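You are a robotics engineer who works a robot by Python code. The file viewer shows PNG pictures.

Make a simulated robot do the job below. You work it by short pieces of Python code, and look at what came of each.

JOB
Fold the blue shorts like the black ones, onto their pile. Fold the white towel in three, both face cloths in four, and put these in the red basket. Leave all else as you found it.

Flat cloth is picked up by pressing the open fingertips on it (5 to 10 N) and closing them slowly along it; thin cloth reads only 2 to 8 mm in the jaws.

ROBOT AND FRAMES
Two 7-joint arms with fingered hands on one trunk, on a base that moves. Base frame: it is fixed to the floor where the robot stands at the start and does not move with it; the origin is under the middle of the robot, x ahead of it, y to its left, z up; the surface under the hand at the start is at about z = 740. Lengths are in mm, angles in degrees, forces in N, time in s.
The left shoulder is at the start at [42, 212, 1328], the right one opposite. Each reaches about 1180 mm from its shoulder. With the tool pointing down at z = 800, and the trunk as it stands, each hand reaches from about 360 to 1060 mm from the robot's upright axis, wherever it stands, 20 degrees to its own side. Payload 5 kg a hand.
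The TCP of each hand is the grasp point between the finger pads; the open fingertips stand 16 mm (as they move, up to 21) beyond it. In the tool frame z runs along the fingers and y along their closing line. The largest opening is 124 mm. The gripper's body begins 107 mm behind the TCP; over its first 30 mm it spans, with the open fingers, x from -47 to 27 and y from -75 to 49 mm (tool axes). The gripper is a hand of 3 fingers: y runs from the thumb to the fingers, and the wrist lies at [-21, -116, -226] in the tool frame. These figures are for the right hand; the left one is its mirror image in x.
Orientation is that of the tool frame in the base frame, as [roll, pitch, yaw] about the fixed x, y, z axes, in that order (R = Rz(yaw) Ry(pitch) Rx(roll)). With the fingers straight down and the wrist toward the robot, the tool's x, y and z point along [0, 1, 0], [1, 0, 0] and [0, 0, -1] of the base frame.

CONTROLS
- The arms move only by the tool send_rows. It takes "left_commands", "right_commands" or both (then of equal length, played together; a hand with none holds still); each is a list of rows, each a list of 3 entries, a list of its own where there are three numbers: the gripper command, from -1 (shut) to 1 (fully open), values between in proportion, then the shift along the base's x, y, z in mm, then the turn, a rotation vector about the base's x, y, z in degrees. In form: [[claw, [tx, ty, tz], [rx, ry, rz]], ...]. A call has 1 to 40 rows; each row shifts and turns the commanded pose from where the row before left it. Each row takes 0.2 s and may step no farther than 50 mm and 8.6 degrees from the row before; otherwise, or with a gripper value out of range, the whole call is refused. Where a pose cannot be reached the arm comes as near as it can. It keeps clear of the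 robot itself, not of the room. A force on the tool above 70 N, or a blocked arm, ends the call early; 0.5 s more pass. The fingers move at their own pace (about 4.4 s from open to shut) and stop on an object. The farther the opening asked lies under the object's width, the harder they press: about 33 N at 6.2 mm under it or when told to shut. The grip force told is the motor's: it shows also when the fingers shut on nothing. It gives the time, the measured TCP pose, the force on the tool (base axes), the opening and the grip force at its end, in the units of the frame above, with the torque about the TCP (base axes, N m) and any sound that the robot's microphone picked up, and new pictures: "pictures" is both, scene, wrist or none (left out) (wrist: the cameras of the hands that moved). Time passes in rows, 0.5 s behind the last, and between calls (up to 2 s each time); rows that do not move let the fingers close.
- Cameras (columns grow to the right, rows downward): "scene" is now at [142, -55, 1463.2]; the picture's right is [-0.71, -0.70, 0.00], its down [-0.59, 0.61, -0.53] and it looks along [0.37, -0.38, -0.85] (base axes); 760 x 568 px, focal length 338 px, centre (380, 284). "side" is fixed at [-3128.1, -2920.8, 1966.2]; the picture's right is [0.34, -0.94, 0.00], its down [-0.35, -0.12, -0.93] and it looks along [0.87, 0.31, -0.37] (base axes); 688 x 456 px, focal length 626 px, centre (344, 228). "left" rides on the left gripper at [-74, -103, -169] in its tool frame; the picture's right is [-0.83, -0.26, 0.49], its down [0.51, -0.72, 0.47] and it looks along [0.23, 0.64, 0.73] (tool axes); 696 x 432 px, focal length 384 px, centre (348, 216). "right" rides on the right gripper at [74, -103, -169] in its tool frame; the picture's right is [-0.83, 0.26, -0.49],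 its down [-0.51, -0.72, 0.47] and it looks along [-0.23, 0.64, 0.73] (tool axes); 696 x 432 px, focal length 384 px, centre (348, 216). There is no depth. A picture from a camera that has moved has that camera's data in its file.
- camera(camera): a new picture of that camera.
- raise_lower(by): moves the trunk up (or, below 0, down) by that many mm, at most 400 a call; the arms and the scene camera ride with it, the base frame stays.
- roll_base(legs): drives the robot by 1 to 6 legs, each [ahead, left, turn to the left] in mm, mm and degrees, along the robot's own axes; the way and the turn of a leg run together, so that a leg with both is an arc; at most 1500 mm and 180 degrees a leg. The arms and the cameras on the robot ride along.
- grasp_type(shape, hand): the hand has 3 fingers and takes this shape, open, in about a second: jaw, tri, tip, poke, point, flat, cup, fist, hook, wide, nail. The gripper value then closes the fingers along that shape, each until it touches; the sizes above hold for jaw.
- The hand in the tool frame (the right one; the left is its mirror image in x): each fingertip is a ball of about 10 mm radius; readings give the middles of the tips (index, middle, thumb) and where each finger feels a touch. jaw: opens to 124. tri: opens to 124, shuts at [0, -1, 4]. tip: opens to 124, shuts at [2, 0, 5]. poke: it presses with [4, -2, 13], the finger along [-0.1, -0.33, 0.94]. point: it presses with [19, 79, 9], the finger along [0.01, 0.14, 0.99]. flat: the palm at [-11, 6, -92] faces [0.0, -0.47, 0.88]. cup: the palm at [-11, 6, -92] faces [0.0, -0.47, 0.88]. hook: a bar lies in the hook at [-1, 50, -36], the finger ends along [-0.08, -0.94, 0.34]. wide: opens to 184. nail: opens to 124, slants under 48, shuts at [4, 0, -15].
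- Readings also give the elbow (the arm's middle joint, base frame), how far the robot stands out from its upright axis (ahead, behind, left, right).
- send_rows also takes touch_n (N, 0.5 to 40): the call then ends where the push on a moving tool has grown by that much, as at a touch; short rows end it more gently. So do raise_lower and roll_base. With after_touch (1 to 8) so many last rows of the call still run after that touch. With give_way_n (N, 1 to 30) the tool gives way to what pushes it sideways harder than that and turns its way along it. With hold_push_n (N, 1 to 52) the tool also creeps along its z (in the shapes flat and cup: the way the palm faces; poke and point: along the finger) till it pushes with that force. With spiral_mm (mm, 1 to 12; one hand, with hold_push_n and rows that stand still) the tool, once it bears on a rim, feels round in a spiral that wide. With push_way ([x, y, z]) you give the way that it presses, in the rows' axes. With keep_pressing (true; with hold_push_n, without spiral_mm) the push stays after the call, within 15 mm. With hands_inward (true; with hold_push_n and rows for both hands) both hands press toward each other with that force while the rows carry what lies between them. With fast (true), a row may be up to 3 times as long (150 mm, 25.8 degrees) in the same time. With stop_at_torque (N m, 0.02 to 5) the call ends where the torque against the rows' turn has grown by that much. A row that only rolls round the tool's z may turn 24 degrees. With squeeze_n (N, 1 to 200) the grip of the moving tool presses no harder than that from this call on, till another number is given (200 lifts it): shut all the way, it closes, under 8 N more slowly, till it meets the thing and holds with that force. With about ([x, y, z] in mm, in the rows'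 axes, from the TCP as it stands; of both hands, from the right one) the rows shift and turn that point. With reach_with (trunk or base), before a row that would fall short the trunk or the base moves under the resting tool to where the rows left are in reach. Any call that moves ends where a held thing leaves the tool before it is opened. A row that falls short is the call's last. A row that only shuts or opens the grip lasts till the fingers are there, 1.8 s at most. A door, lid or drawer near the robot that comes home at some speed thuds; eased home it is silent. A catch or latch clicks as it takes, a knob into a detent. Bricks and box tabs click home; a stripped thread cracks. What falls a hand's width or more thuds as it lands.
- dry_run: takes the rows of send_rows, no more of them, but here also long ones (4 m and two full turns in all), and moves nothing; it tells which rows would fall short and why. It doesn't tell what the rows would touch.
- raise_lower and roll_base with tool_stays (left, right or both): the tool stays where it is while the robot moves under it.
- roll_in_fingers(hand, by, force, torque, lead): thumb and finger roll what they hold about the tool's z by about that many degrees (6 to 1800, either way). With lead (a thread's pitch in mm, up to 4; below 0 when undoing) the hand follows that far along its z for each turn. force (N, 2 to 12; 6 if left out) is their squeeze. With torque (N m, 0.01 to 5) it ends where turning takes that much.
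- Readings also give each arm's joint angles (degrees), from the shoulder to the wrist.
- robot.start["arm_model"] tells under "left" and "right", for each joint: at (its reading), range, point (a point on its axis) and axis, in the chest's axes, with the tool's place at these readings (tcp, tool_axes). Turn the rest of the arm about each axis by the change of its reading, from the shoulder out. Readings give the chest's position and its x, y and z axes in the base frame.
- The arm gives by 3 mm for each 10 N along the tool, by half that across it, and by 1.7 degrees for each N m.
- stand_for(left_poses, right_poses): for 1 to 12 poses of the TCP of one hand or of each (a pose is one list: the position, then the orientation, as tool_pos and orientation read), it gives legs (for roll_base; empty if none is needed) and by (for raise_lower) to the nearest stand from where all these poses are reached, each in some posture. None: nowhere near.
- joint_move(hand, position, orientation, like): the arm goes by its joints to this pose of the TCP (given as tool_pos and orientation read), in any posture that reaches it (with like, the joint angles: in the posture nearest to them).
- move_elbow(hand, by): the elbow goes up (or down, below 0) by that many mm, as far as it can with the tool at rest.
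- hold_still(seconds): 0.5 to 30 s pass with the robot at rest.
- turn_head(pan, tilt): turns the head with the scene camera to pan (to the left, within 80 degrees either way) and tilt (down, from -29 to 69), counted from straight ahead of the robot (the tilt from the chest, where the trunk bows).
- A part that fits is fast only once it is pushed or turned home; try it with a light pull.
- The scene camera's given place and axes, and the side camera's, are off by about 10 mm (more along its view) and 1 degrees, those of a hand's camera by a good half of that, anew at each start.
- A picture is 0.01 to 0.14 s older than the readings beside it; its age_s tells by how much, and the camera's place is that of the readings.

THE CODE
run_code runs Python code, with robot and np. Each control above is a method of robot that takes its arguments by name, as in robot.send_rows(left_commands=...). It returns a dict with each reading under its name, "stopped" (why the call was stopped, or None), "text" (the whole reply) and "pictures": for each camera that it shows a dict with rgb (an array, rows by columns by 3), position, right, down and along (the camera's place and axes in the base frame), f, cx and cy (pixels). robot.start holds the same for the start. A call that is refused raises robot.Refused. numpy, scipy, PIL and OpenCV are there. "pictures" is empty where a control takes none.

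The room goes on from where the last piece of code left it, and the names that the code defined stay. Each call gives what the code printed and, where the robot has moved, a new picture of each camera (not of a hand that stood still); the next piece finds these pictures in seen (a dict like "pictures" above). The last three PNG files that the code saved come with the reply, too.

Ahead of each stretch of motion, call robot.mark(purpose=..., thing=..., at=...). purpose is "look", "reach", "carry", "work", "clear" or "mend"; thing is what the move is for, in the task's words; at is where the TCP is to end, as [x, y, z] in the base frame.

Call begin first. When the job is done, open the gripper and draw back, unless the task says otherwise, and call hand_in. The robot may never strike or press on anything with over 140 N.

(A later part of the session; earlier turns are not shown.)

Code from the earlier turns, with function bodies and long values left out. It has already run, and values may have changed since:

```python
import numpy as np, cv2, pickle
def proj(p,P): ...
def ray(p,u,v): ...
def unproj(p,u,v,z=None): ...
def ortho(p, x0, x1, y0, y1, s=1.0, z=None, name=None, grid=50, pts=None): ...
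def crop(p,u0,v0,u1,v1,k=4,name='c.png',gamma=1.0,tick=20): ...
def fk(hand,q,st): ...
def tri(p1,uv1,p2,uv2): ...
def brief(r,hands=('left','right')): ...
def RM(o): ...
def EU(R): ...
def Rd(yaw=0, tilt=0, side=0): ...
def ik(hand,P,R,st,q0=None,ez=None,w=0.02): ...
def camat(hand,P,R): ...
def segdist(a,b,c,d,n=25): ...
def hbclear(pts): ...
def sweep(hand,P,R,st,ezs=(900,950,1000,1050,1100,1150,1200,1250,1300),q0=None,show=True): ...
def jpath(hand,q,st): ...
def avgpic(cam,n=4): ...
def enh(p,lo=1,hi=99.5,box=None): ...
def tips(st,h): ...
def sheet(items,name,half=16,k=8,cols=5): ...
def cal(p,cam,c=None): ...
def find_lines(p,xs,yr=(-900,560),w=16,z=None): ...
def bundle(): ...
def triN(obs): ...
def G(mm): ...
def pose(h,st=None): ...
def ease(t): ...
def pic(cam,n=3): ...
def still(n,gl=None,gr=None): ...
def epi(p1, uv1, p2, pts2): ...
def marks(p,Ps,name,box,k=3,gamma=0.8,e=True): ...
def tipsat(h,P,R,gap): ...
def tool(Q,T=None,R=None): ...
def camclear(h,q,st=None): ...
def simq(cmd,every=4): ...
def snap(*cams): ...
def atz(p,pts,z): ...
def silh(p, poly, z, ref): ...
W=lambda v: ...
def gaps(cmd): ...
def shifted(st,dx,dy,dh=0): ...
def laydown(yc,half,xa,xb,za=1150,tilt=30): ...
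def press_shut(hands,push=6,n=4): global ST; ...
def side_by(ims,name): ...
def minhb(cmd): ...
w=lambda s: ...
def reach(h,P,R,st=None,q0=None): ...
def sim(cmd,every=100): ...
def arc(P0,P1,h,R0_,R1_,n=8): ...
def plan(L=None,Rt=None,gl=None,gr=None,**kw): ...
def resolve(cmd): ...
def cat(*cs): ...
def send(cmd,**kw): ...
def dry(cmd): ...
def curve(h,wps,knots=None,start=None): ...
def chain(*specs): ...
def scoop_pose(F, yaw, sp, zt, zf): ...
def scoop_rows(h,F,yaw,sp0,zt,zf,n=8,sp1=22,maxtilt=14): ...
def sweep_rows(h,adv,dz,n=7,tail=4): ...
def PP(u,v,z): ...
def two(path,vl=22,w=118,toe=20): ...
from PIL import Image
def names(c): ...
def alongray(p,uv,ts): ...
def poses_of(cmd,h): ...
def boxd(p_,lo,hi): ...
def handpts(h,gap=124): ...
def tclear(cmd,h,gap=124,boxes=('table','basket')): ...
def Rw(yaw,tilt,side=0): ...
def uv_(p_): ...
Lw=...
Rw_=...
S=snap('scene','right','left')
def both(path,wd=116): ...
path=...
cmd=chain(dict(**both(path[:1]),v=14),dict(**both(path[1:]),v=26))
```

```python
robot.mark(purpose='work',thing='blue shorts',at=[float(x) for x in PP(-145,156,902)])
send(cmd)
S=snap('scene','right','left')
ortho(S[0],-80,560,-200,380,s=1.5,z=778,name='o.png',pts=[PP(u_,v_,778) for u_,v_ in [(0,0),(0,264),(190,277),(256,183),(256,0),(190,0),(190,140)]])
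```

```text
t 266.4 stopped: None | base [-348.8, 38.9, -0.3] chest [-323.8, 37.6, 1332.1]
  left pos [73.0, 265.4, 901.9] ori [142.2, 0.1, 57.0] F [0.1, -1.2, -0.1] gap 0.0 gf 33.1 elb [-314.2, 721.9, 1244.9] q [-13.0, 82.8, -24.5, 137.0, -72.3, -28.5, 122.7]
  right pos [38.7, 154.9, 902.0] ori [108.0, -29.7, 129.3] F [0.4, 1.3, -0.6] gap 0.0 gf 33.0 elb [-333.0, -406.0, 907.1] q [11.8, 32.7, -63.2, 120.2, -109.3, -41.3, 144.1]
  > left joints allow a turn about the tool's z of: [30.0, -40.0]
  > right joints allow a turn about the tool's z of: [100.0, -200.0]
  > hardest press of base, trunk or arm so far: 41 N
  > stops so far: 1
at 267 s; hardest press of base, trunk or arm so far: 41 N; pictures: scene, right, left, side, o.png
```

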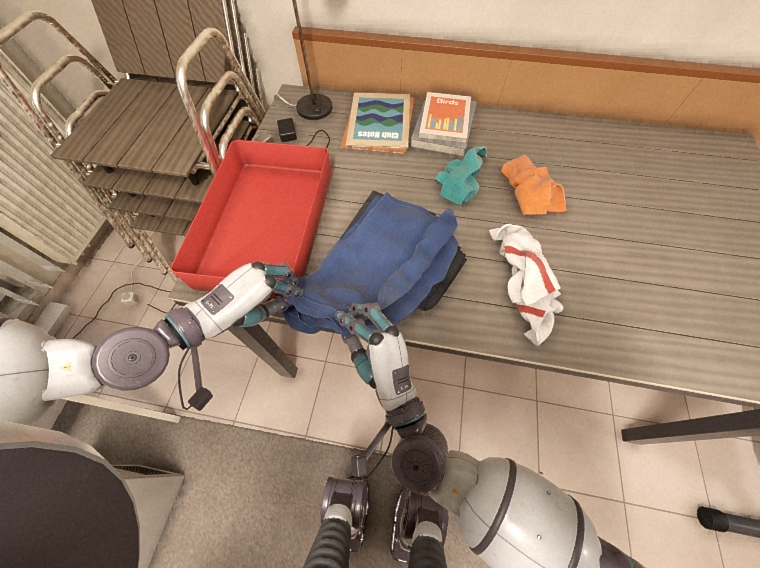

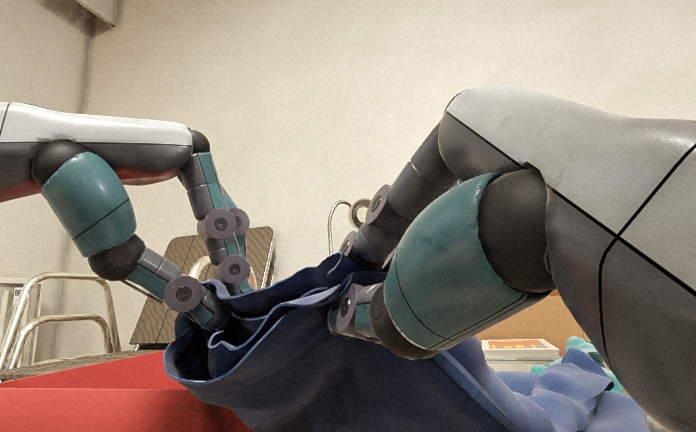

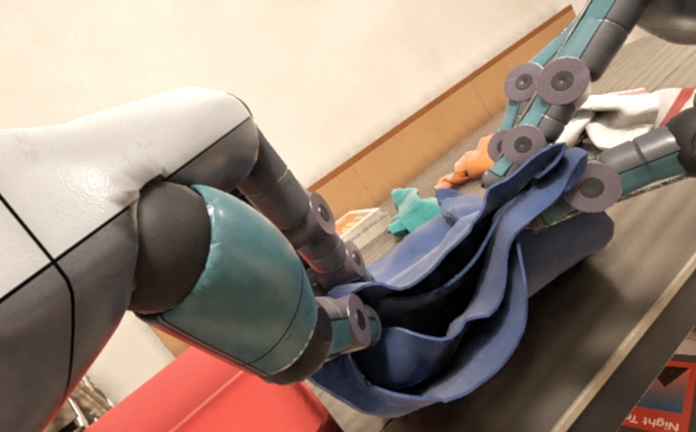

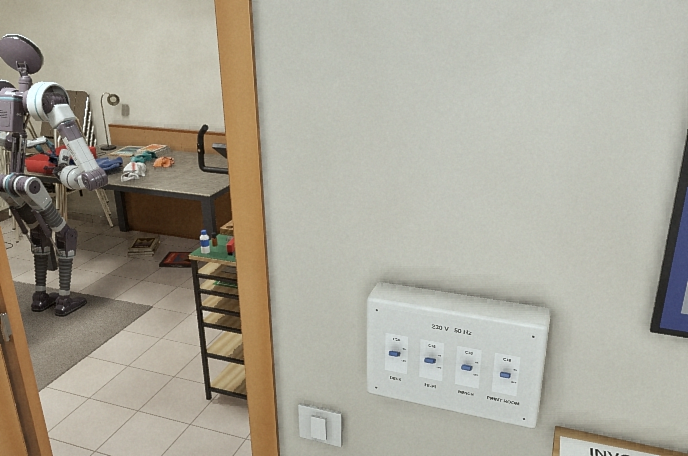

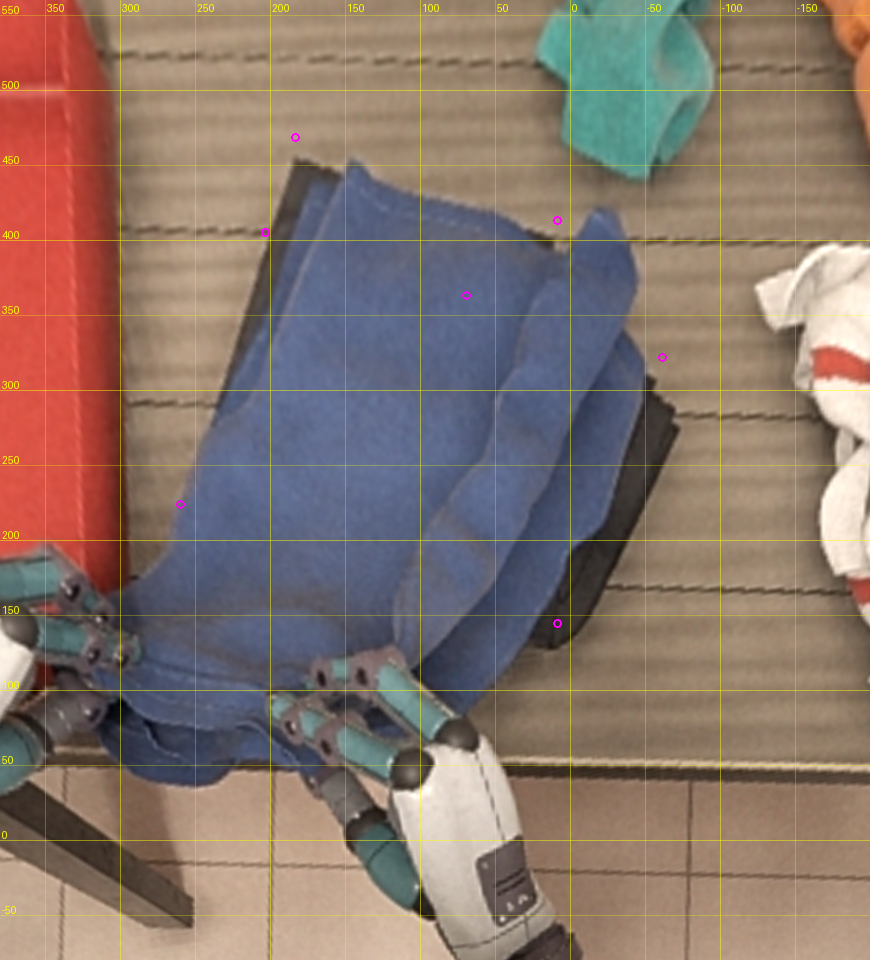

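```python
pb=unproj(S[0],184,474,0); print(pb)
for z_ in (300,400,500,600,700): print(z_,np.round(proj(S[0],[pb[0],pb[1],z_])[0]))
crop(S[0],330,170,490,330,k=6,name='c.png',gamma=0.7,tick=10)
crop(S[1],430,300,696,432,k=4,name='r.png',gamma=0.7,tick=20)
print(triN([(S[0],(450,208)),(S[1],(572,349))]))
```

```text
[-330.1561808   789.63347089    0.        ]
300 [132. 476.]
400 [108. 477.]
500 [ 79. 479.]
600 [ 43. 480.]
700 [ -3. 482.]
(array([380.9, -17.6, 827.8]), [[-0.0, 0.0], [0.0, 0.0]])
at 267 s; hardest press of base, trunk or arm so far: 41 N; pictures: c.png, r.png
```

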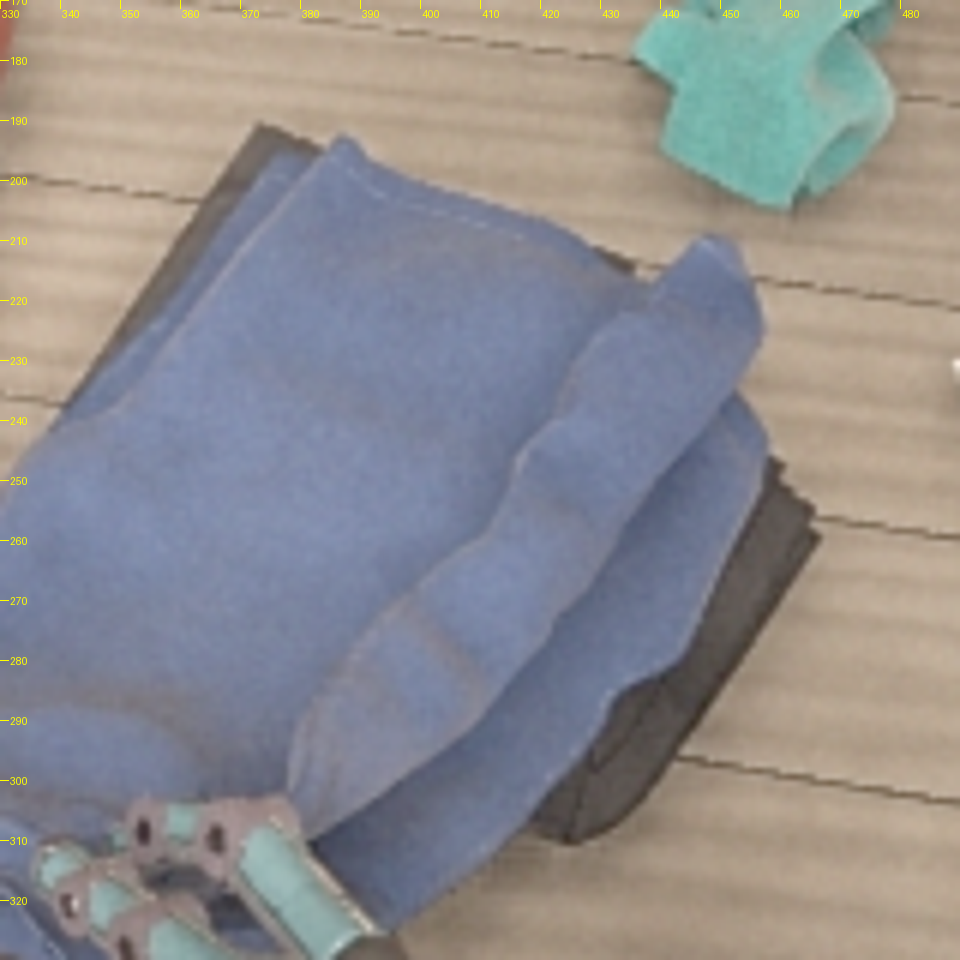

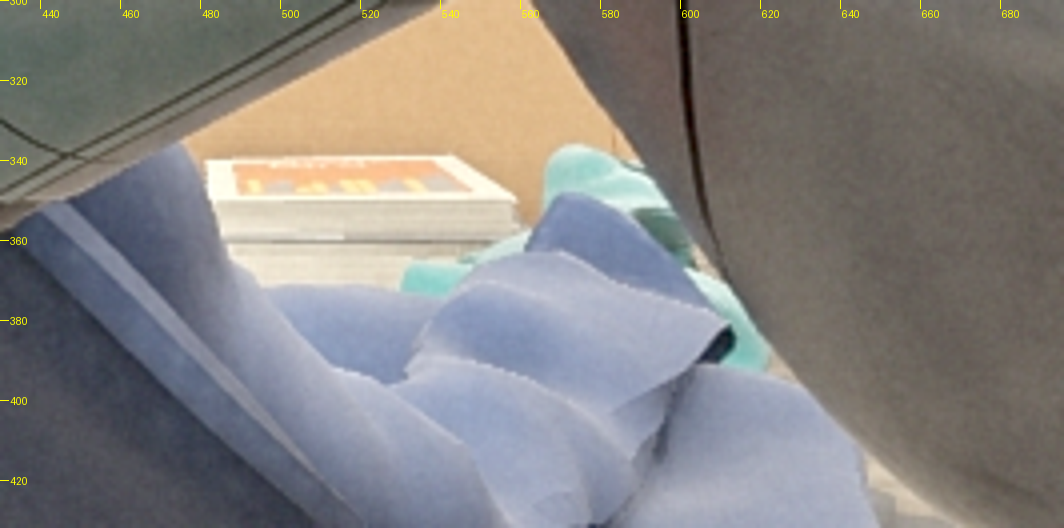

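```python
Lw=[(PP(-190,38,850),Rw(-34,34,-3)),(PP(-210,36,785),Rw(-35,30,-8))]
Rw_=[(PP(-190,154,852),Rw(-17.5,50,63)),(PP(-212,151,795),Rw(-17.5,45,65))]
cmd=plan(L=Lw,Rt=Rw_,v=20)
print(sim(cmd,3)); print(gaps(cmd)); tclear(cmd,'left',0); tclear(cmd,'right',0)
print(Lw[-1][0],Rw_[-1][0])
```

```text
left 2 [ 50. 274. 879.] [-16.  84. -26. 136. -79. -29. 129.] elb [-311.  724. 1256.]
   right 2 [ 17. 162. 881.] [  11.   32.  -65.  119. -111.  -43.  146.] elb [-343. -402.  905.]
   left 5 [ 25. 284. 834.] [-16.  83. -28. 131. -89. -25. 139.] elb [-322.  722. 1243.]
   right 5 [ -9. 173. 840.] [  10.   31.  -68.  114. -112.  -46.  152.] elb [-351. -394.  902.]
   left 8 [ 13. 289. 789.] [ -12.   79.  -32.  126. -102.  -20.  152.] elb [-334.  715. 1214.]
   right 8 [-23. 179. 798.] [  10.   30.  -70.  109. -114.  -48.  158.] elb [-348. -387.  898.]
   left 9 [ 13. 289. 785.] [ -12.   78.  -32.  125. -103.  -19.  153.] elb [-334.  714. 1211.]
   right 9 [-24. 180. 795.] [  10.   30.  -70.  108. -114.  -48.  159.] elb [-348. -386.  898.]
  rows 10 {'err': 0, 'hb': 638, 'arms': 64, 'cam': 65, 'low': -29}
False
[116. 116. 116. 116. 116. 116. 116. 116. 116. 115.]
  clear left [(('table', 'middle'), (41, 9)), (('table', 'thumb'), (50, 9)), (('table', 'index'), (52, 9)), (('basket', 'middle'), (61, 3)), (('basket', 'fingmid'), (72, 9))]
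  clear right [(('table', 'middle'), (69, 9)), (('table', 'thumb'), (84, 9)), (('table', 'index'), (89, 9)), (('table', 'fingmid'), (101, 9)), (('table', 'body'), (114, 9))]
[ 12.824 288.866 785.   ] [-23.699 179.758 795.   ]
at 267 s; hardest press of base, trunk or arm so far: 41 N; pictures: none, as the robot has not moved
```

```python
robot.mark(purpose='work',thing='blue shorts',at=[float(x) for x in Rw_[-1][0]])
send(cmd)
S=snap('scene','right','left')
PILE=[(0,0),(0,264),(190,277),(256,183),(256,0),(190,0),(190,140)]
ortho(S[0],-80,560,-200,380,s=1.5,z=778,name='o.png',pts=[PP(u_,v_,778) for u_,v_ in PILE])
```

```text
t 268.8 stopped: None | base [-348.8, 38.9, -0.3] chest [-323.9, 37.6, 1332.1]
  left pos [13.5, 288.7, 785.3] ori [149.6, 6.8, 51.1] F [0.0, -0.3, 0.5] gap 0.0 gf 33.0 elb [-337.1, 714.1, 1208.8] q [-12.8, 78.0, -30.9, 125.2, -103.2, -18.9, 152.8]
  right pos [-23.6, 179.3, 795.0] ori [112.5, -39.3, 129.3] F [0.5, 0.4, -0.5] gap 0.0 gf 32.3 elb [-344.0, -387.1, 898.1] q [11.0, 30.4, -70.8, 108.2, -114.4, -48.7, 158.5]
  > left joints allow a turn about the tool's z of: [10.0, -170.0]
  > right joints allow a turn about the tool's z of: [30.0, -200.0]
  > hardest press of base, trunk or arm so far: 41 N
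  > stops so far: 1
at 269 s; hardest press of base, trunk or arm so far: 41 N; pictures: scene, right, left, side, o.png
```

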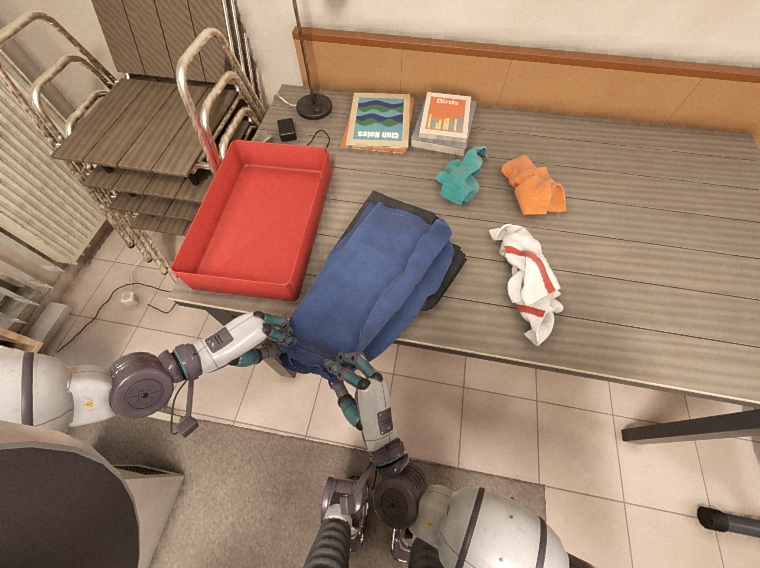

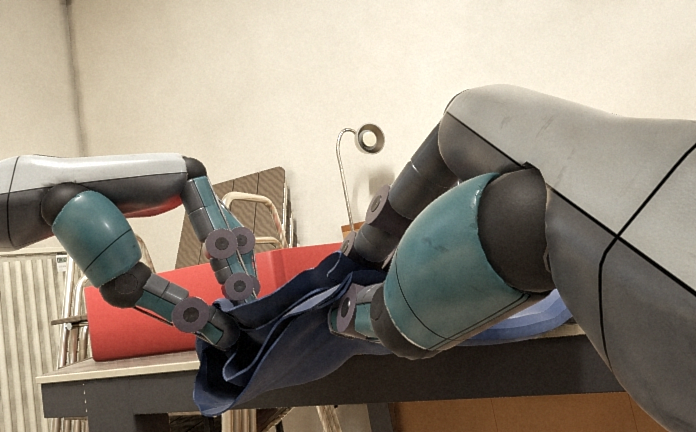

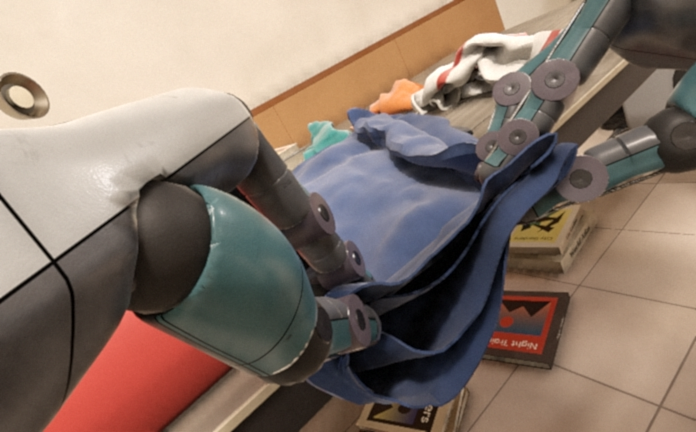

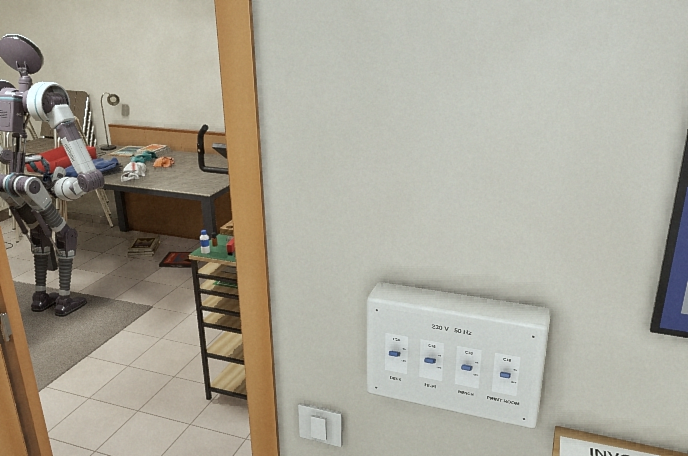

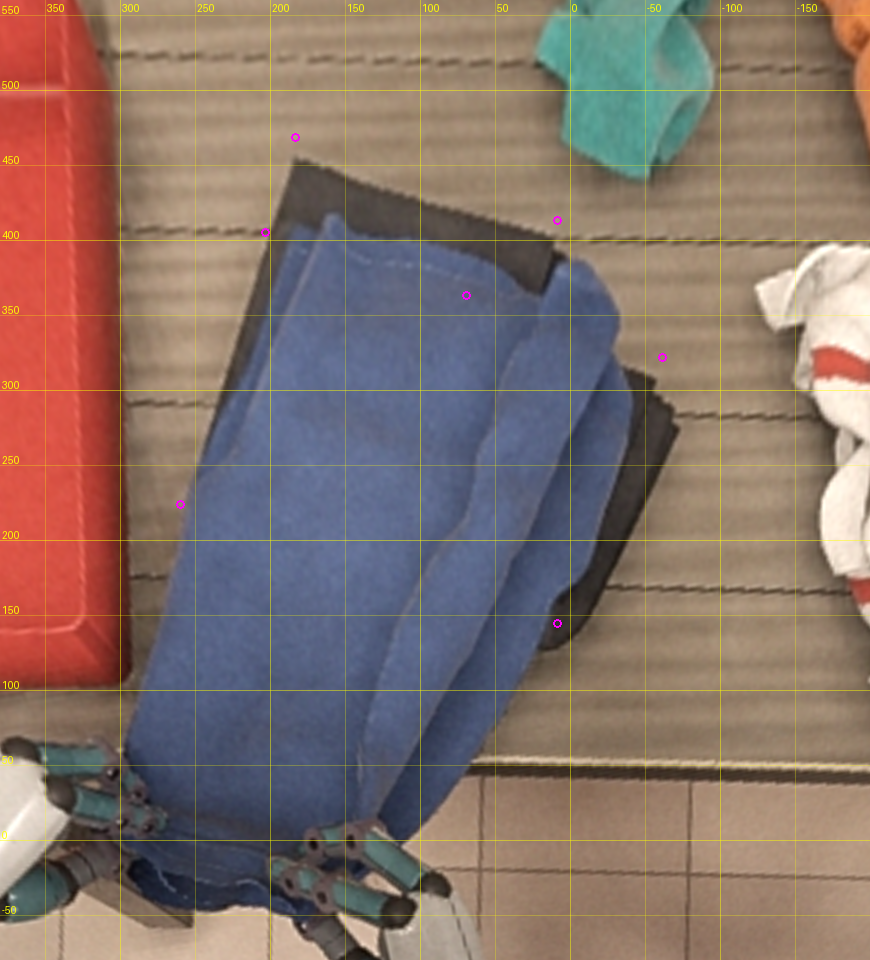

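```python
crop(S[2],330,95,500,200,k=6,name='l.png',gamma=0.7,tick=10)
crop(S[0],340,195,470,375,k=5,name='c.png',gamma=0.7,tick=10)
```

```text
at 269 s; hardest press of base, trunk or arm so far: 41 N; pictures: l.png, c.png
```

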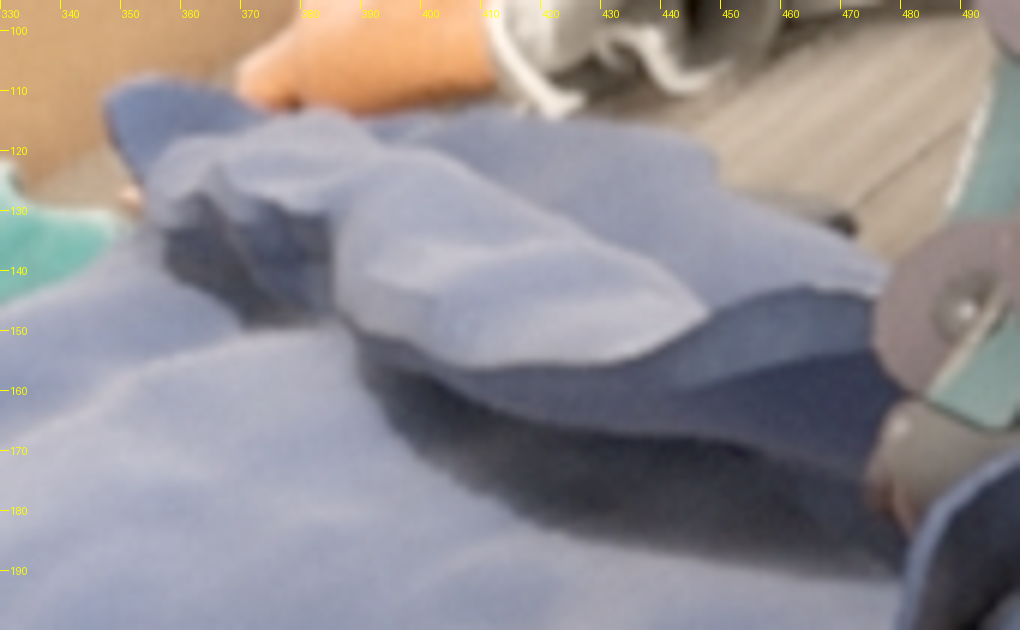

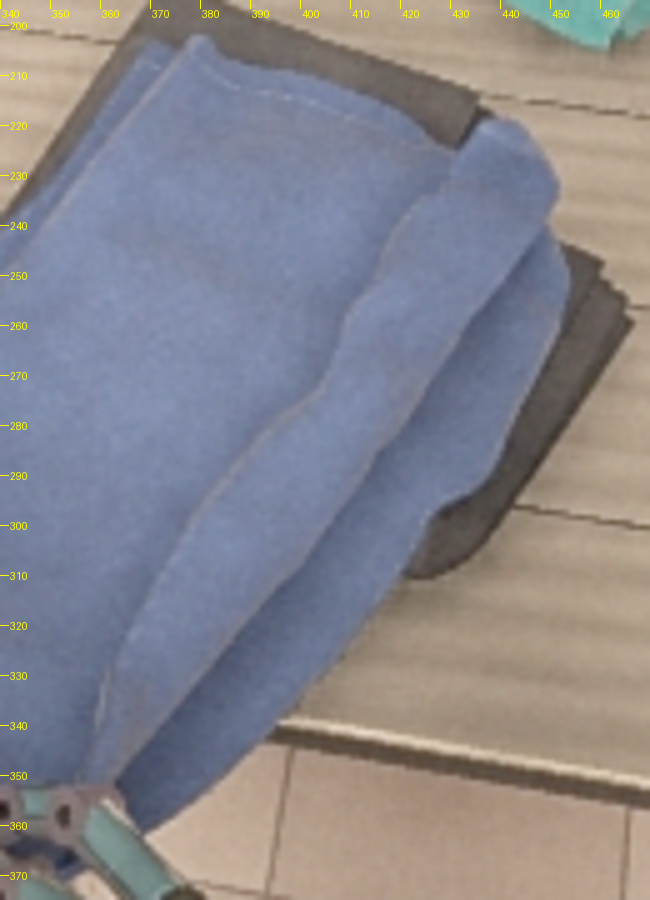

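```python
edgeL=[(476,176),(450,169),(425,166),(405,159),(390,150),(385,140),(385,130),(372,127),(365,124),(357,131),(354,125),(348,113)]
def epi_all(p1,uv,p2,poly):
    best=[]
    for z_ in np.arange(740,860,0.5):
        q_=np.array(unproj(p1,uv[0],uv[1],z_)); m=np.array(proj(p2,q_)[0])
        d_=min(np.linalg.norm(m-(np.array(a)+np.clip((m-a)@(np.array(b)-a)/((np.array(b)-a)@(np.array(b)-a)),0,1)*(np.array(b)-a))) for a,b in zip(poly[:-1],poly[1:]))
        best.append((d_,z_,q_,m))
    out=[b for i,b in enumerate(best[1:-1],1) if b[0]<=best[i-1][0] and b[0]<=best[i+1][0] and b[0]<3]
    return out
for uv in [(362,328),(378,300),(392,283),(404,272),(409,257),(417,243),(430,228),(437,219)]:
    print(uv,[(np.round(b[2]).tolist(),uv_(b[2]).tolist(),np.round(b[3]).tolist()) for b in epi_all(S[0],uv,S[2],edgeL)])
```

```text
(362, 328) [([65.0, 139.0, 782.0], [-116.0, 163.0], [441.0, 168.0])]
(378, 300) [([133.0, 116.0, 786.0], [-44.0, 164.0], [402.0, 158.0])]
(392, 283) [([178.0, 92.0, 789.0], [7.0, 174.0], [389.0, 148.0])]
(404, 272) [([209.0, 69.0, 791.0], [43.0, 187.0], [384.0, 140.0]), ([202.0, 69.0, 803.0], [37.0, 189.0], [384.0, 130.0])]
(409, 257) [([237.0, 63.0, 812.0], [72.0, 184.0], [367.0, 125.0])]
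(417, 243) [([283.0, 49.0, 806.0], [120.0, 184.0], [357.0, 130.0])]
(430, 228) [([320.0, 24.0, 820.0], [163.0, 196.0], [350.0, 118.0])]
(437, 219) [([345.0, 10.0, 825.0], [191.0, 202.0], [346.0, 113.0])]
at 269 s; hardest press of base, trunk or arm so far: 41 N; pictures: none, as the robot has not moved
```

```python
pA,rA=pose('left')
Rs=Rw(-17.5,7,-42)
sw=[(pA-rA[:,2]*45+[0,0,8],rA),(PP(-90,55,895),Rw(-27,20,-22)),(PP(70,100,860),Rw(-19,9,-38)),(PP(103,150,806),Rs)]
cmd=chain(dict(L=[(pA+[0,0,-2],rA)],gl=G(36),v=2,tail=3),dict(L=sw,gl=G(80),v=34))
print(sim(cmd,4)); tclear(cmd,'left',80)
```

```text
left 3 [ 13. 289. 783.] [ -13.   78.  -31.  125. -104.  -19.  153.] elb [-338.  713. 1207.]
   left 7 [  4. 299. 805.] [ -16.   83.  -31.  127. -101.  -23.  153.] elb [-319.  722. 1247.]
   left 11 [ 25. 292. 864.] [-14.  93. -28. 133. -87. -22. 153.] elb [-275.  728. 1313.]
   left 15 [127. 231. 895.] [ 55.  81. -77. 130.   5.  -9.  79.] elb [-230.  716. 1241.]
   left 19 [228. 176. 877.] [  82.   67. -100.  116.   33.   -8.   72.] elb [-108.  675. 1223.]
   left 23 [273. 114. 836.] [  81.   56. -101.  106.   38.   -6.   76.] elb [ -39.  624. 1187.]
   left 27 [277.  86. 806.] [ 76.  52. -98. 102.  37.  -6.  77.] elb [ -29.  602. 1153.]
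  rows 28 {'err': np.float64(0.2), 'hb': 660, 'arms': 65, 'cam': 80, 'low': -30}
False
  clear left [(('table', 'thumb'), (50, 27)), (('table', 'middle'), (51, 27)), (('basket', 'middle'), (51, 4)), (('basket', 'wrist'), (53, 27)), (('table', 'index'), (58, 1))]
at 269 s; hardest press of base, trunk or arm so far: 41 N; pictures: none, as the robot has not moved
```

```python
robot.mark(purpose='reach',thing='blue shorts',at=[float(x) for x in sw[-1][0]])
send(cmd)
S=snap('scene','right','left')
Image.fromarray(S[2]['rgb']).resize((1392,864),Image.LANCZOS).save('l.png')
```

```text
t 275.7 stopped: None | base [-348.9, 38.9, -0.3] chest [-324.3, 37.8, 1332.3]
  left pos [276.2, 86.0, 806.5] ori [170.9, 41.6, 66.3] F [0.2, 0.5, 0.4] gap 78.8 gf 0.0 elb [-46.8, 603.0, 1129.0] q [70.2, 51.9, -89.4, 102.3, 58.7, -8.9, 52.0]
  > left joints allow a turn about the tool's z of: [0.0, -150.0]
  > hardest press of base, trunk or arm so far: 41 N
  > stops so far: 1
at 276 s; hardest press of base, trunk or arm so far: 41 N; pictures: scene, left, side, l.png
```

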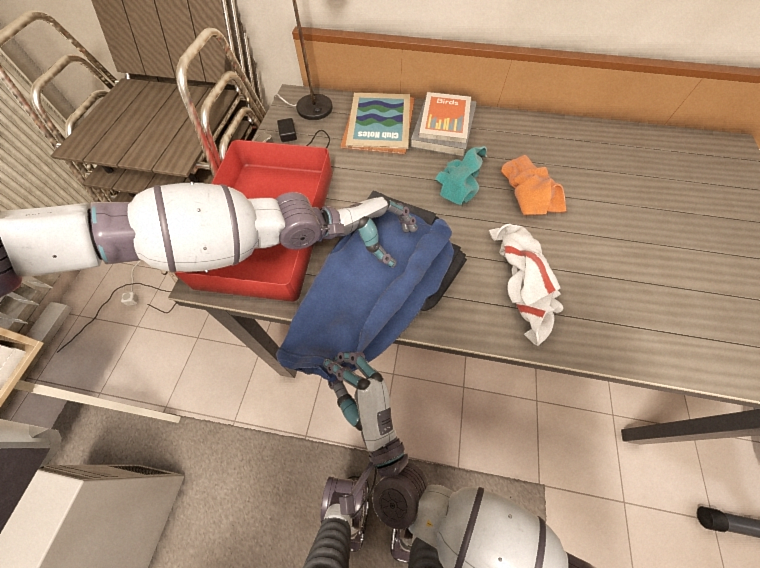

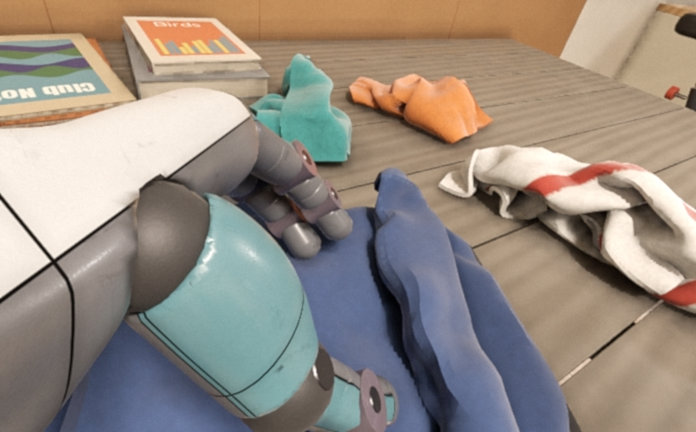

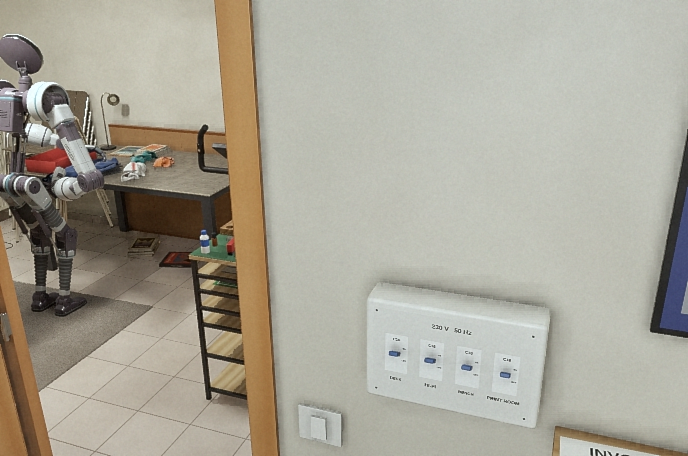

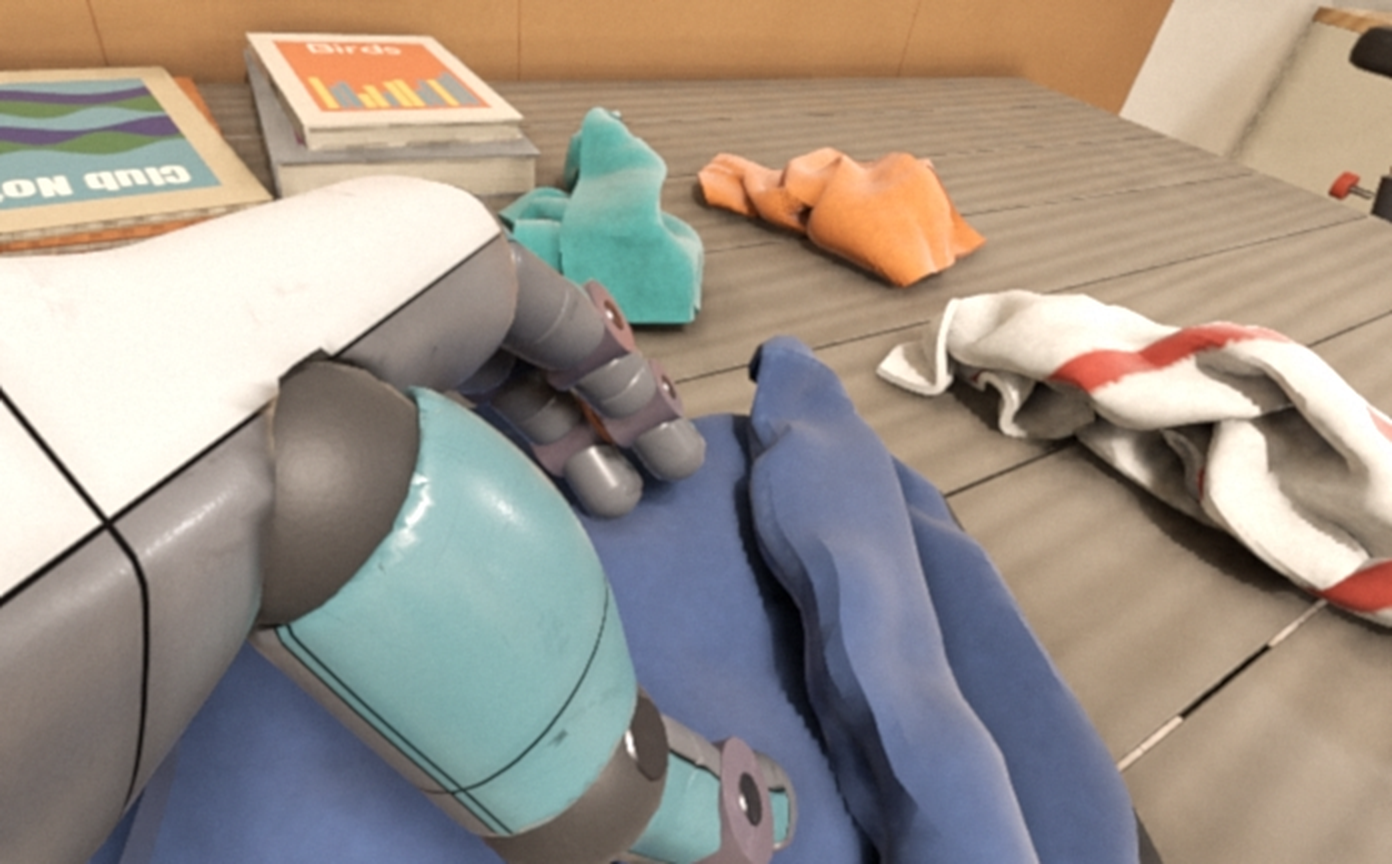

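```python
sw=[(PP(103,176,802),Rs),(PP(103,200,812),Rs),(PP(103,228,818),Rs),(PP(103,255,814),Rs),(PP(103,272,808),Rs)]
cmd=plan(L=sw,v=13)
tclear(cmd,'left',80)
robot.mark(purpose='work',thing='blue shorts',at=[float(x) for x in sw[-1][0]])
send(cmd)
S=snap('scene','right','left')
crop(S[0],270,180,490,390,k=4,name='c.png',gamma=0.7,tick=20)
```

```text
clear left [(('table', 'thumb'), (46, 3)), (('table', 'middle'), (47, 3)), (('basket', 'wrist'), (53, 2)), (('table', 'index'), (63, 3)), (('basket', 'neck'), (63, 0))]
t 279.0 stopped: None | base [-348.8, 38.9, -0.3] chest [-324.1, 37.6, 1332.4]
  left pos [240.8, -30.2, 807.9] ori [170.4, 41.4, 66.0] F [-0.1, 0.1, 0.7] gap 78.8 gf 0.0 elb [-66.9, 538.9, 1026.8] q [54.4, 41.2, -71.6, 106.6, 36.0, -24.2, 64.1]
  > left joints allow a turn about the tool's z of: [320.0, -140.0]
  > hardest press of base, trunk or arm so far: 41 N
  > stops so far: 1
at 279 s; hardest press of base, trunk or arm so far: 41 N; pictures: scene, left, side, c.png
```

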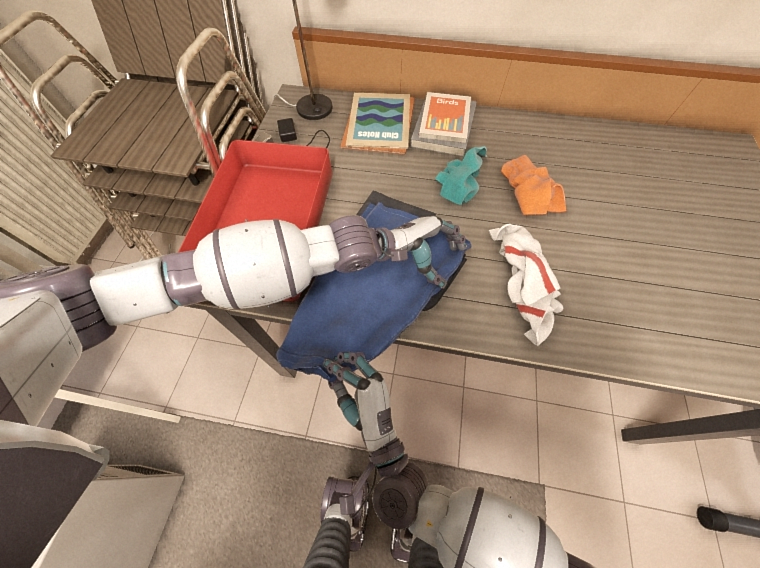

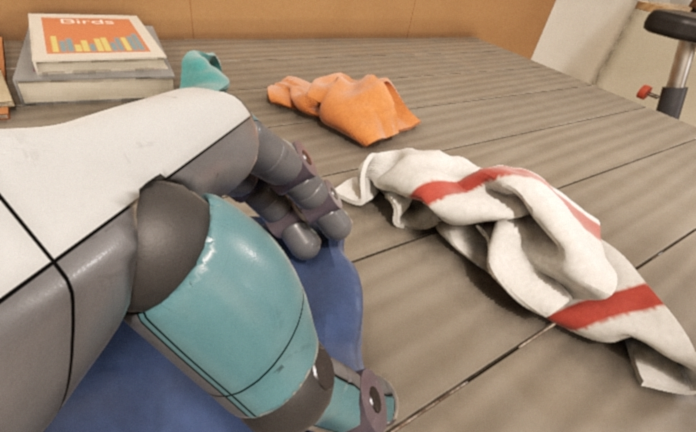

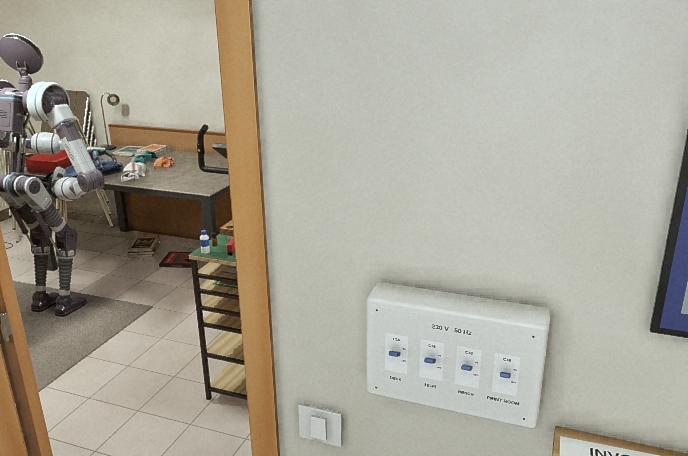

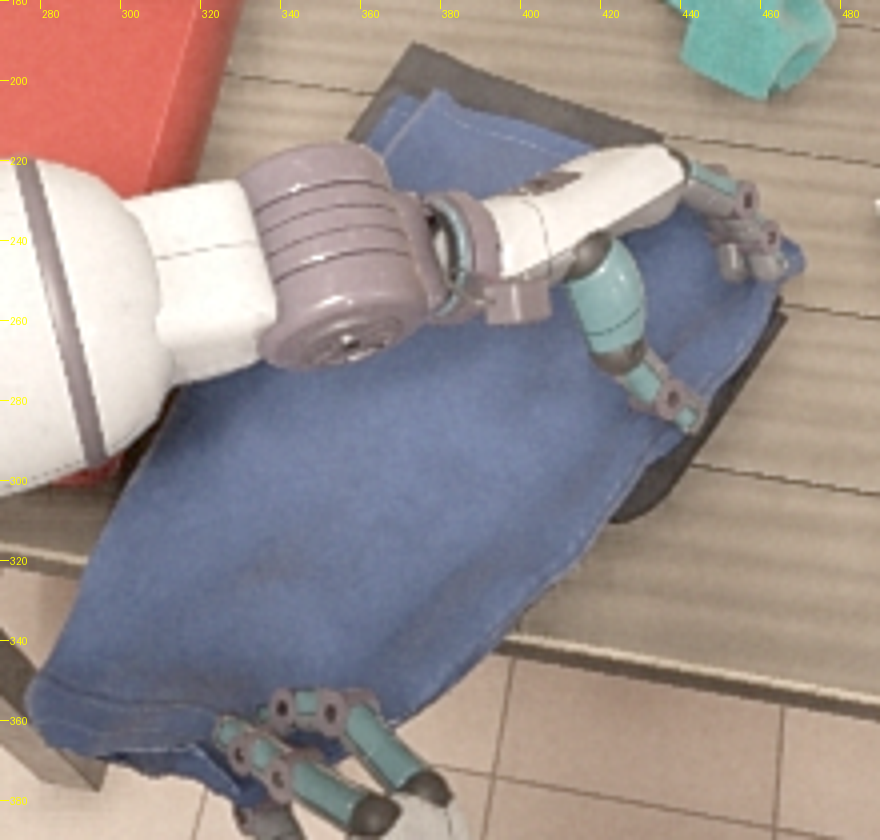

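```python
crop(S[1],150,230,400,432,k=4,name='r.png',gamma=0.55,tick=20)
crop(S[0],265,320,365,400,k=10,name='c.png',gamma=0.6,tick=10)
```

```text
at 279 s; hardest press of base, trunk or arm so far: 41 N; pictures: r.png, c.png
```

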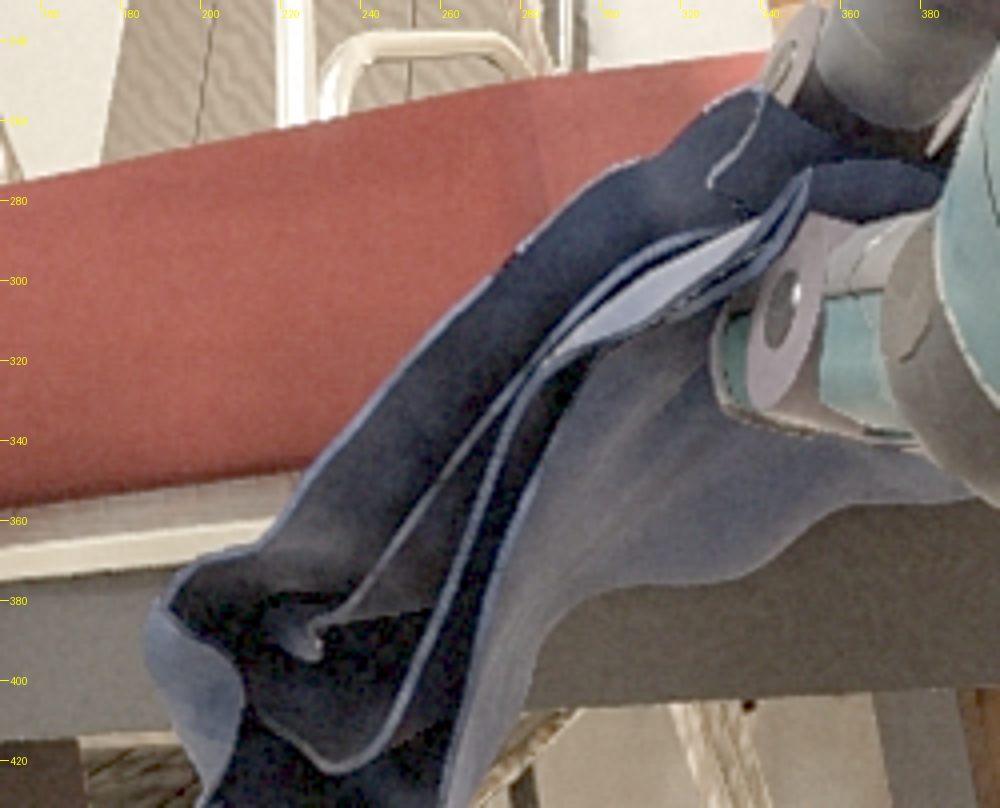

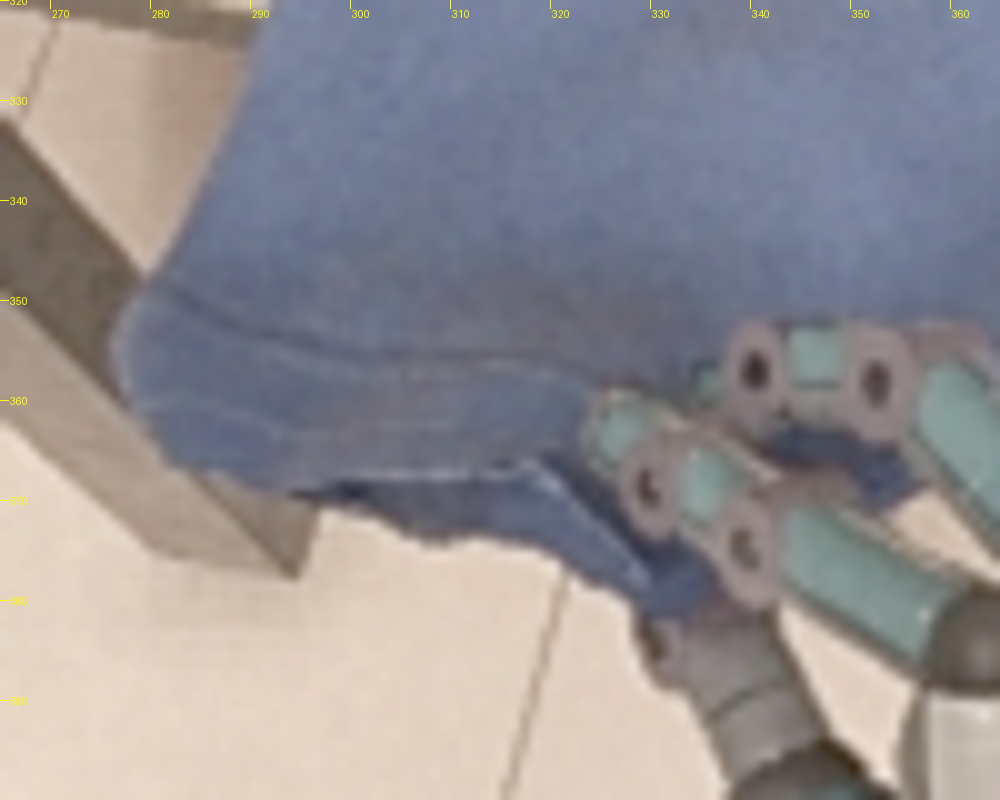

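```python
edgeS=[(280,348),(276.5,354),(277.5,360),(282,366),(288,368),(294,369),(300,370),(306,374),(314,374),(320,376),(328,380)]
for uv in [(240,331),(216,366),(198,371),(189,381),(186,392),(200,425),(210,402),(228,392),(235,423),(262,425)]:
    print(uv)
    for q_ in alongray(S[1],uv,(260,280,300,320,340,360)):
        print('   ',np.round(q_),np.round(proj(S[0],q_)[0]),end='')
    print()
```

```text
(240, 331)
    [-14. 265. 782.] [294. 354.]    [  3. 276. 779.] [292. 346.]    [ 19. 288. 777.] [289. 338.]    [ 35. 299. 774.] [286. 331.]    [ 51. 310. 772.] [284. 324.]    [ 67. 322. 769.] [281. 316.]
(216, 366)
    [-26. 276. 766.] [289. 362.]    [-11. 289. 762.] [286. 354.]    [  5. 301. 758.] [283. 347.]    [ 20. 313. 754.] [280. 340.]    [ 35. 326. 750.] [277. 333.]    [ 50. 338. 746.] [274. 326.]
(198, 371)
    [-32. 284. 766.] [285. 364.]    [-18. 297. 762.] [281. 357.]    [ -3. 310. 758.] [278. 349.]    [ 12. 323. 754.] [275. 343.]    [ 27. 336. 750.] [272. 336.]    [ 41. 349. 746.] [269. 329.]
(189, 381)
    [-37. 288. 762.] [283. 366.]    [-22. 301. 758.] [279. 359.]    [ -8. 314. 753.] [276. 352.]    [  7. 327. 749.] [273. 345.]    [ 21. 341. 745.] [269. 339.]    [ 35. 354. 741.] [266. 332.]
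(186, 392)
    [-39. 289. 756.] [283. 368.]    [-25. 302. 752.] [279. 361.]    [-11. 315. 747.] [276. 354.]    [  4. 329. 743.] [272. 347.]    [ 18. 342. 738.] [269. 341.]    [ 32. 355. 734.] [266. 335.]
(200, 425)
    [-40. 282. 738.] [288. 371.]    [-26. 295. 732.] [285. 364.]    [-11. 307. 726.] [282. 358.]    [  3. 320. 720.] [279. 351.]    [ 17. 333. 714.] [276. 345.]    [ 31. 346. 708.] [273. 339.]
(210, 402)
    [-33. 279. 748.] [289. 367.]    [-18. 291. 742.] [286. 360.]    [ -4. 304. 737.] [283. 353.]    [ 11. 316. 732.] [280. 347.]    [ 26. 329. 727.] [278. 340.]    [ 40. 341. 721.] [275. 334.]
(228, 392)
    [-26. 271. 750.] [294. 364.]    [-11. 283. 745.] [291. 357.]    [  5. 295. 740.] [288. 350.]    [ 20. 307. 735.] [285. 343.]    [ 35. 318. 730.] [283. 337.]    [ 50. 330. 725.] [280. 330.]
(235, 423)
    [-29. 267. 733.] [297. 368.]    [-14. 278. 727.] [294. 361.]    [  1. 290. 721.] [292. 354.]    [ 16. 302. 714.] [289. 348.]    [ 31. 313. 708.] [287. 342.]    [ 46. 325. 702.] [285. 336.]
(262, 425)
    [-22. 254. 728.] [304. 366.]    [ -7. 265. 722.] [302. 359.]    [  9. 275. 715.] [300. 353.]    [ 25. 286. 708.] [298. 346.]    [ 40. 297. 701.] [296. 340.]    [ 56. 307. 695.] [294. 334.]
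at 279 s; hardest press of base, trunk or arm so far: 41 N; pictures: none, as the robot has not moved
```

```python
for z_ in (0,300,500,700,900): print(z_,np.round(unproj(S[0],42,345,z_)))
gP=np.array([0,283,752.]); Rq=Rw(-48,72)
pre=gP-np.array([0.67,-0.74,0])*75
way=[(PP(90,240,880),Rw(-17.5,10,-40)),(PP(-80,80,925),Rw(-28,30,-25)),((-35,335,850),Rw(-44,58,-6)),(pre,Rq)]
cmd=plan(L=way,gl=G(112),v=38)
print(sim(cmd,4)); tclear(cmd,'left',112)
```

```text
0 [  42. 1640.    0.]
300 [  -4. 1314.  300.]
500 [ -35. 1096.  500.]
700 [-66. 878. 700.]
900 [-96. 660. 900.]
   left 3 [240. -17. 848.] [ 55.  44. -70. 111.  36. -27.  65.] elb [ -70.  557. 1043.]
   left 7 [222.  51. 900.] [ 54.  54. -67. 120.  33. -24.  64.] elb [-110.  617. 1088.]
   left 11 [153. 169. 923.] [ 37.  72. -55. 129.  19.  -9.  64.] elb [-228.  695. 1167.]
   left 15 [ 63. 266. 913.] [-28.  68.   2. 129.   6.  14.  54.] elb [-404.  695. 1178.]
   left 19 [-31. 333. 858.] [-40.  53.   9. 117.  -1.  45.  39.] elb [-522.  637. 1145.]
   left 23 [-49. 338. 777.] [-27.  43.  -2.  99.  -5.  66.  33.] elb [-525.  574. 1050.]
   left 26 [-50. 338. 752.] [-23.  40.  -5.  93.  -5.  71.  31.] elb [-516.  556. 1024.]
  rows 27 {'err': 0, 'hb': 661, 'arms': 116, 'cam': 57, 'low': -84}
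False
  clear left [(('table', 'thumb'), (52, 0)), (('table', 'middle'), (57, 0)), (('table', 'index'), (74, 0)), (('basket', 'thumb'), (82, 14)), (('table', 'thumbmid'), (86, 0))]
at 279 s; hardest press of base, trunk or arm so far: 41 N; pictures: none, as the robot has not moved
```

```python
robot.mark(purpose='reach',thing='blue shorts',at=[float(x) for x in gP])
send(cmd)
S=snap('scene','right','left')
crop(S[2],250,150,570,432,k=3,name='l.png',gamma=0.55,tick=20)
ortho(S[0],-80,560,-200,380,s=1.3,z=778,name='o.png',pts=[PP(u_,v_,778) for u_,v_ in PILE])
```

```text
t 285.6 stopped: None | base [-348.8, 38.9, -0.3] chest [-324.1, 37.8, 1332.3]
  left pos [-50.3, 337.9, 752.0] ori [108.0, 0.2, 41.6] F [-0.1, 0.5, 0.3] gap 113.2 gf 0.1 elb [-527.0, 534.9, 1010.8] q [-22.9, 36.7, -0.7, 92.7, -10.3, 71.8, 35.9]
  > left joints allow a turn about the tool's z of: [360.0, -310.0]
  > hardest press of base, trunk or arm so far: 41 N
  > stops so far: 1
at 286 s; hardest press of base, trunk or arm so far: 41 N; pictures: scene, left, side, l.png, o.png
```

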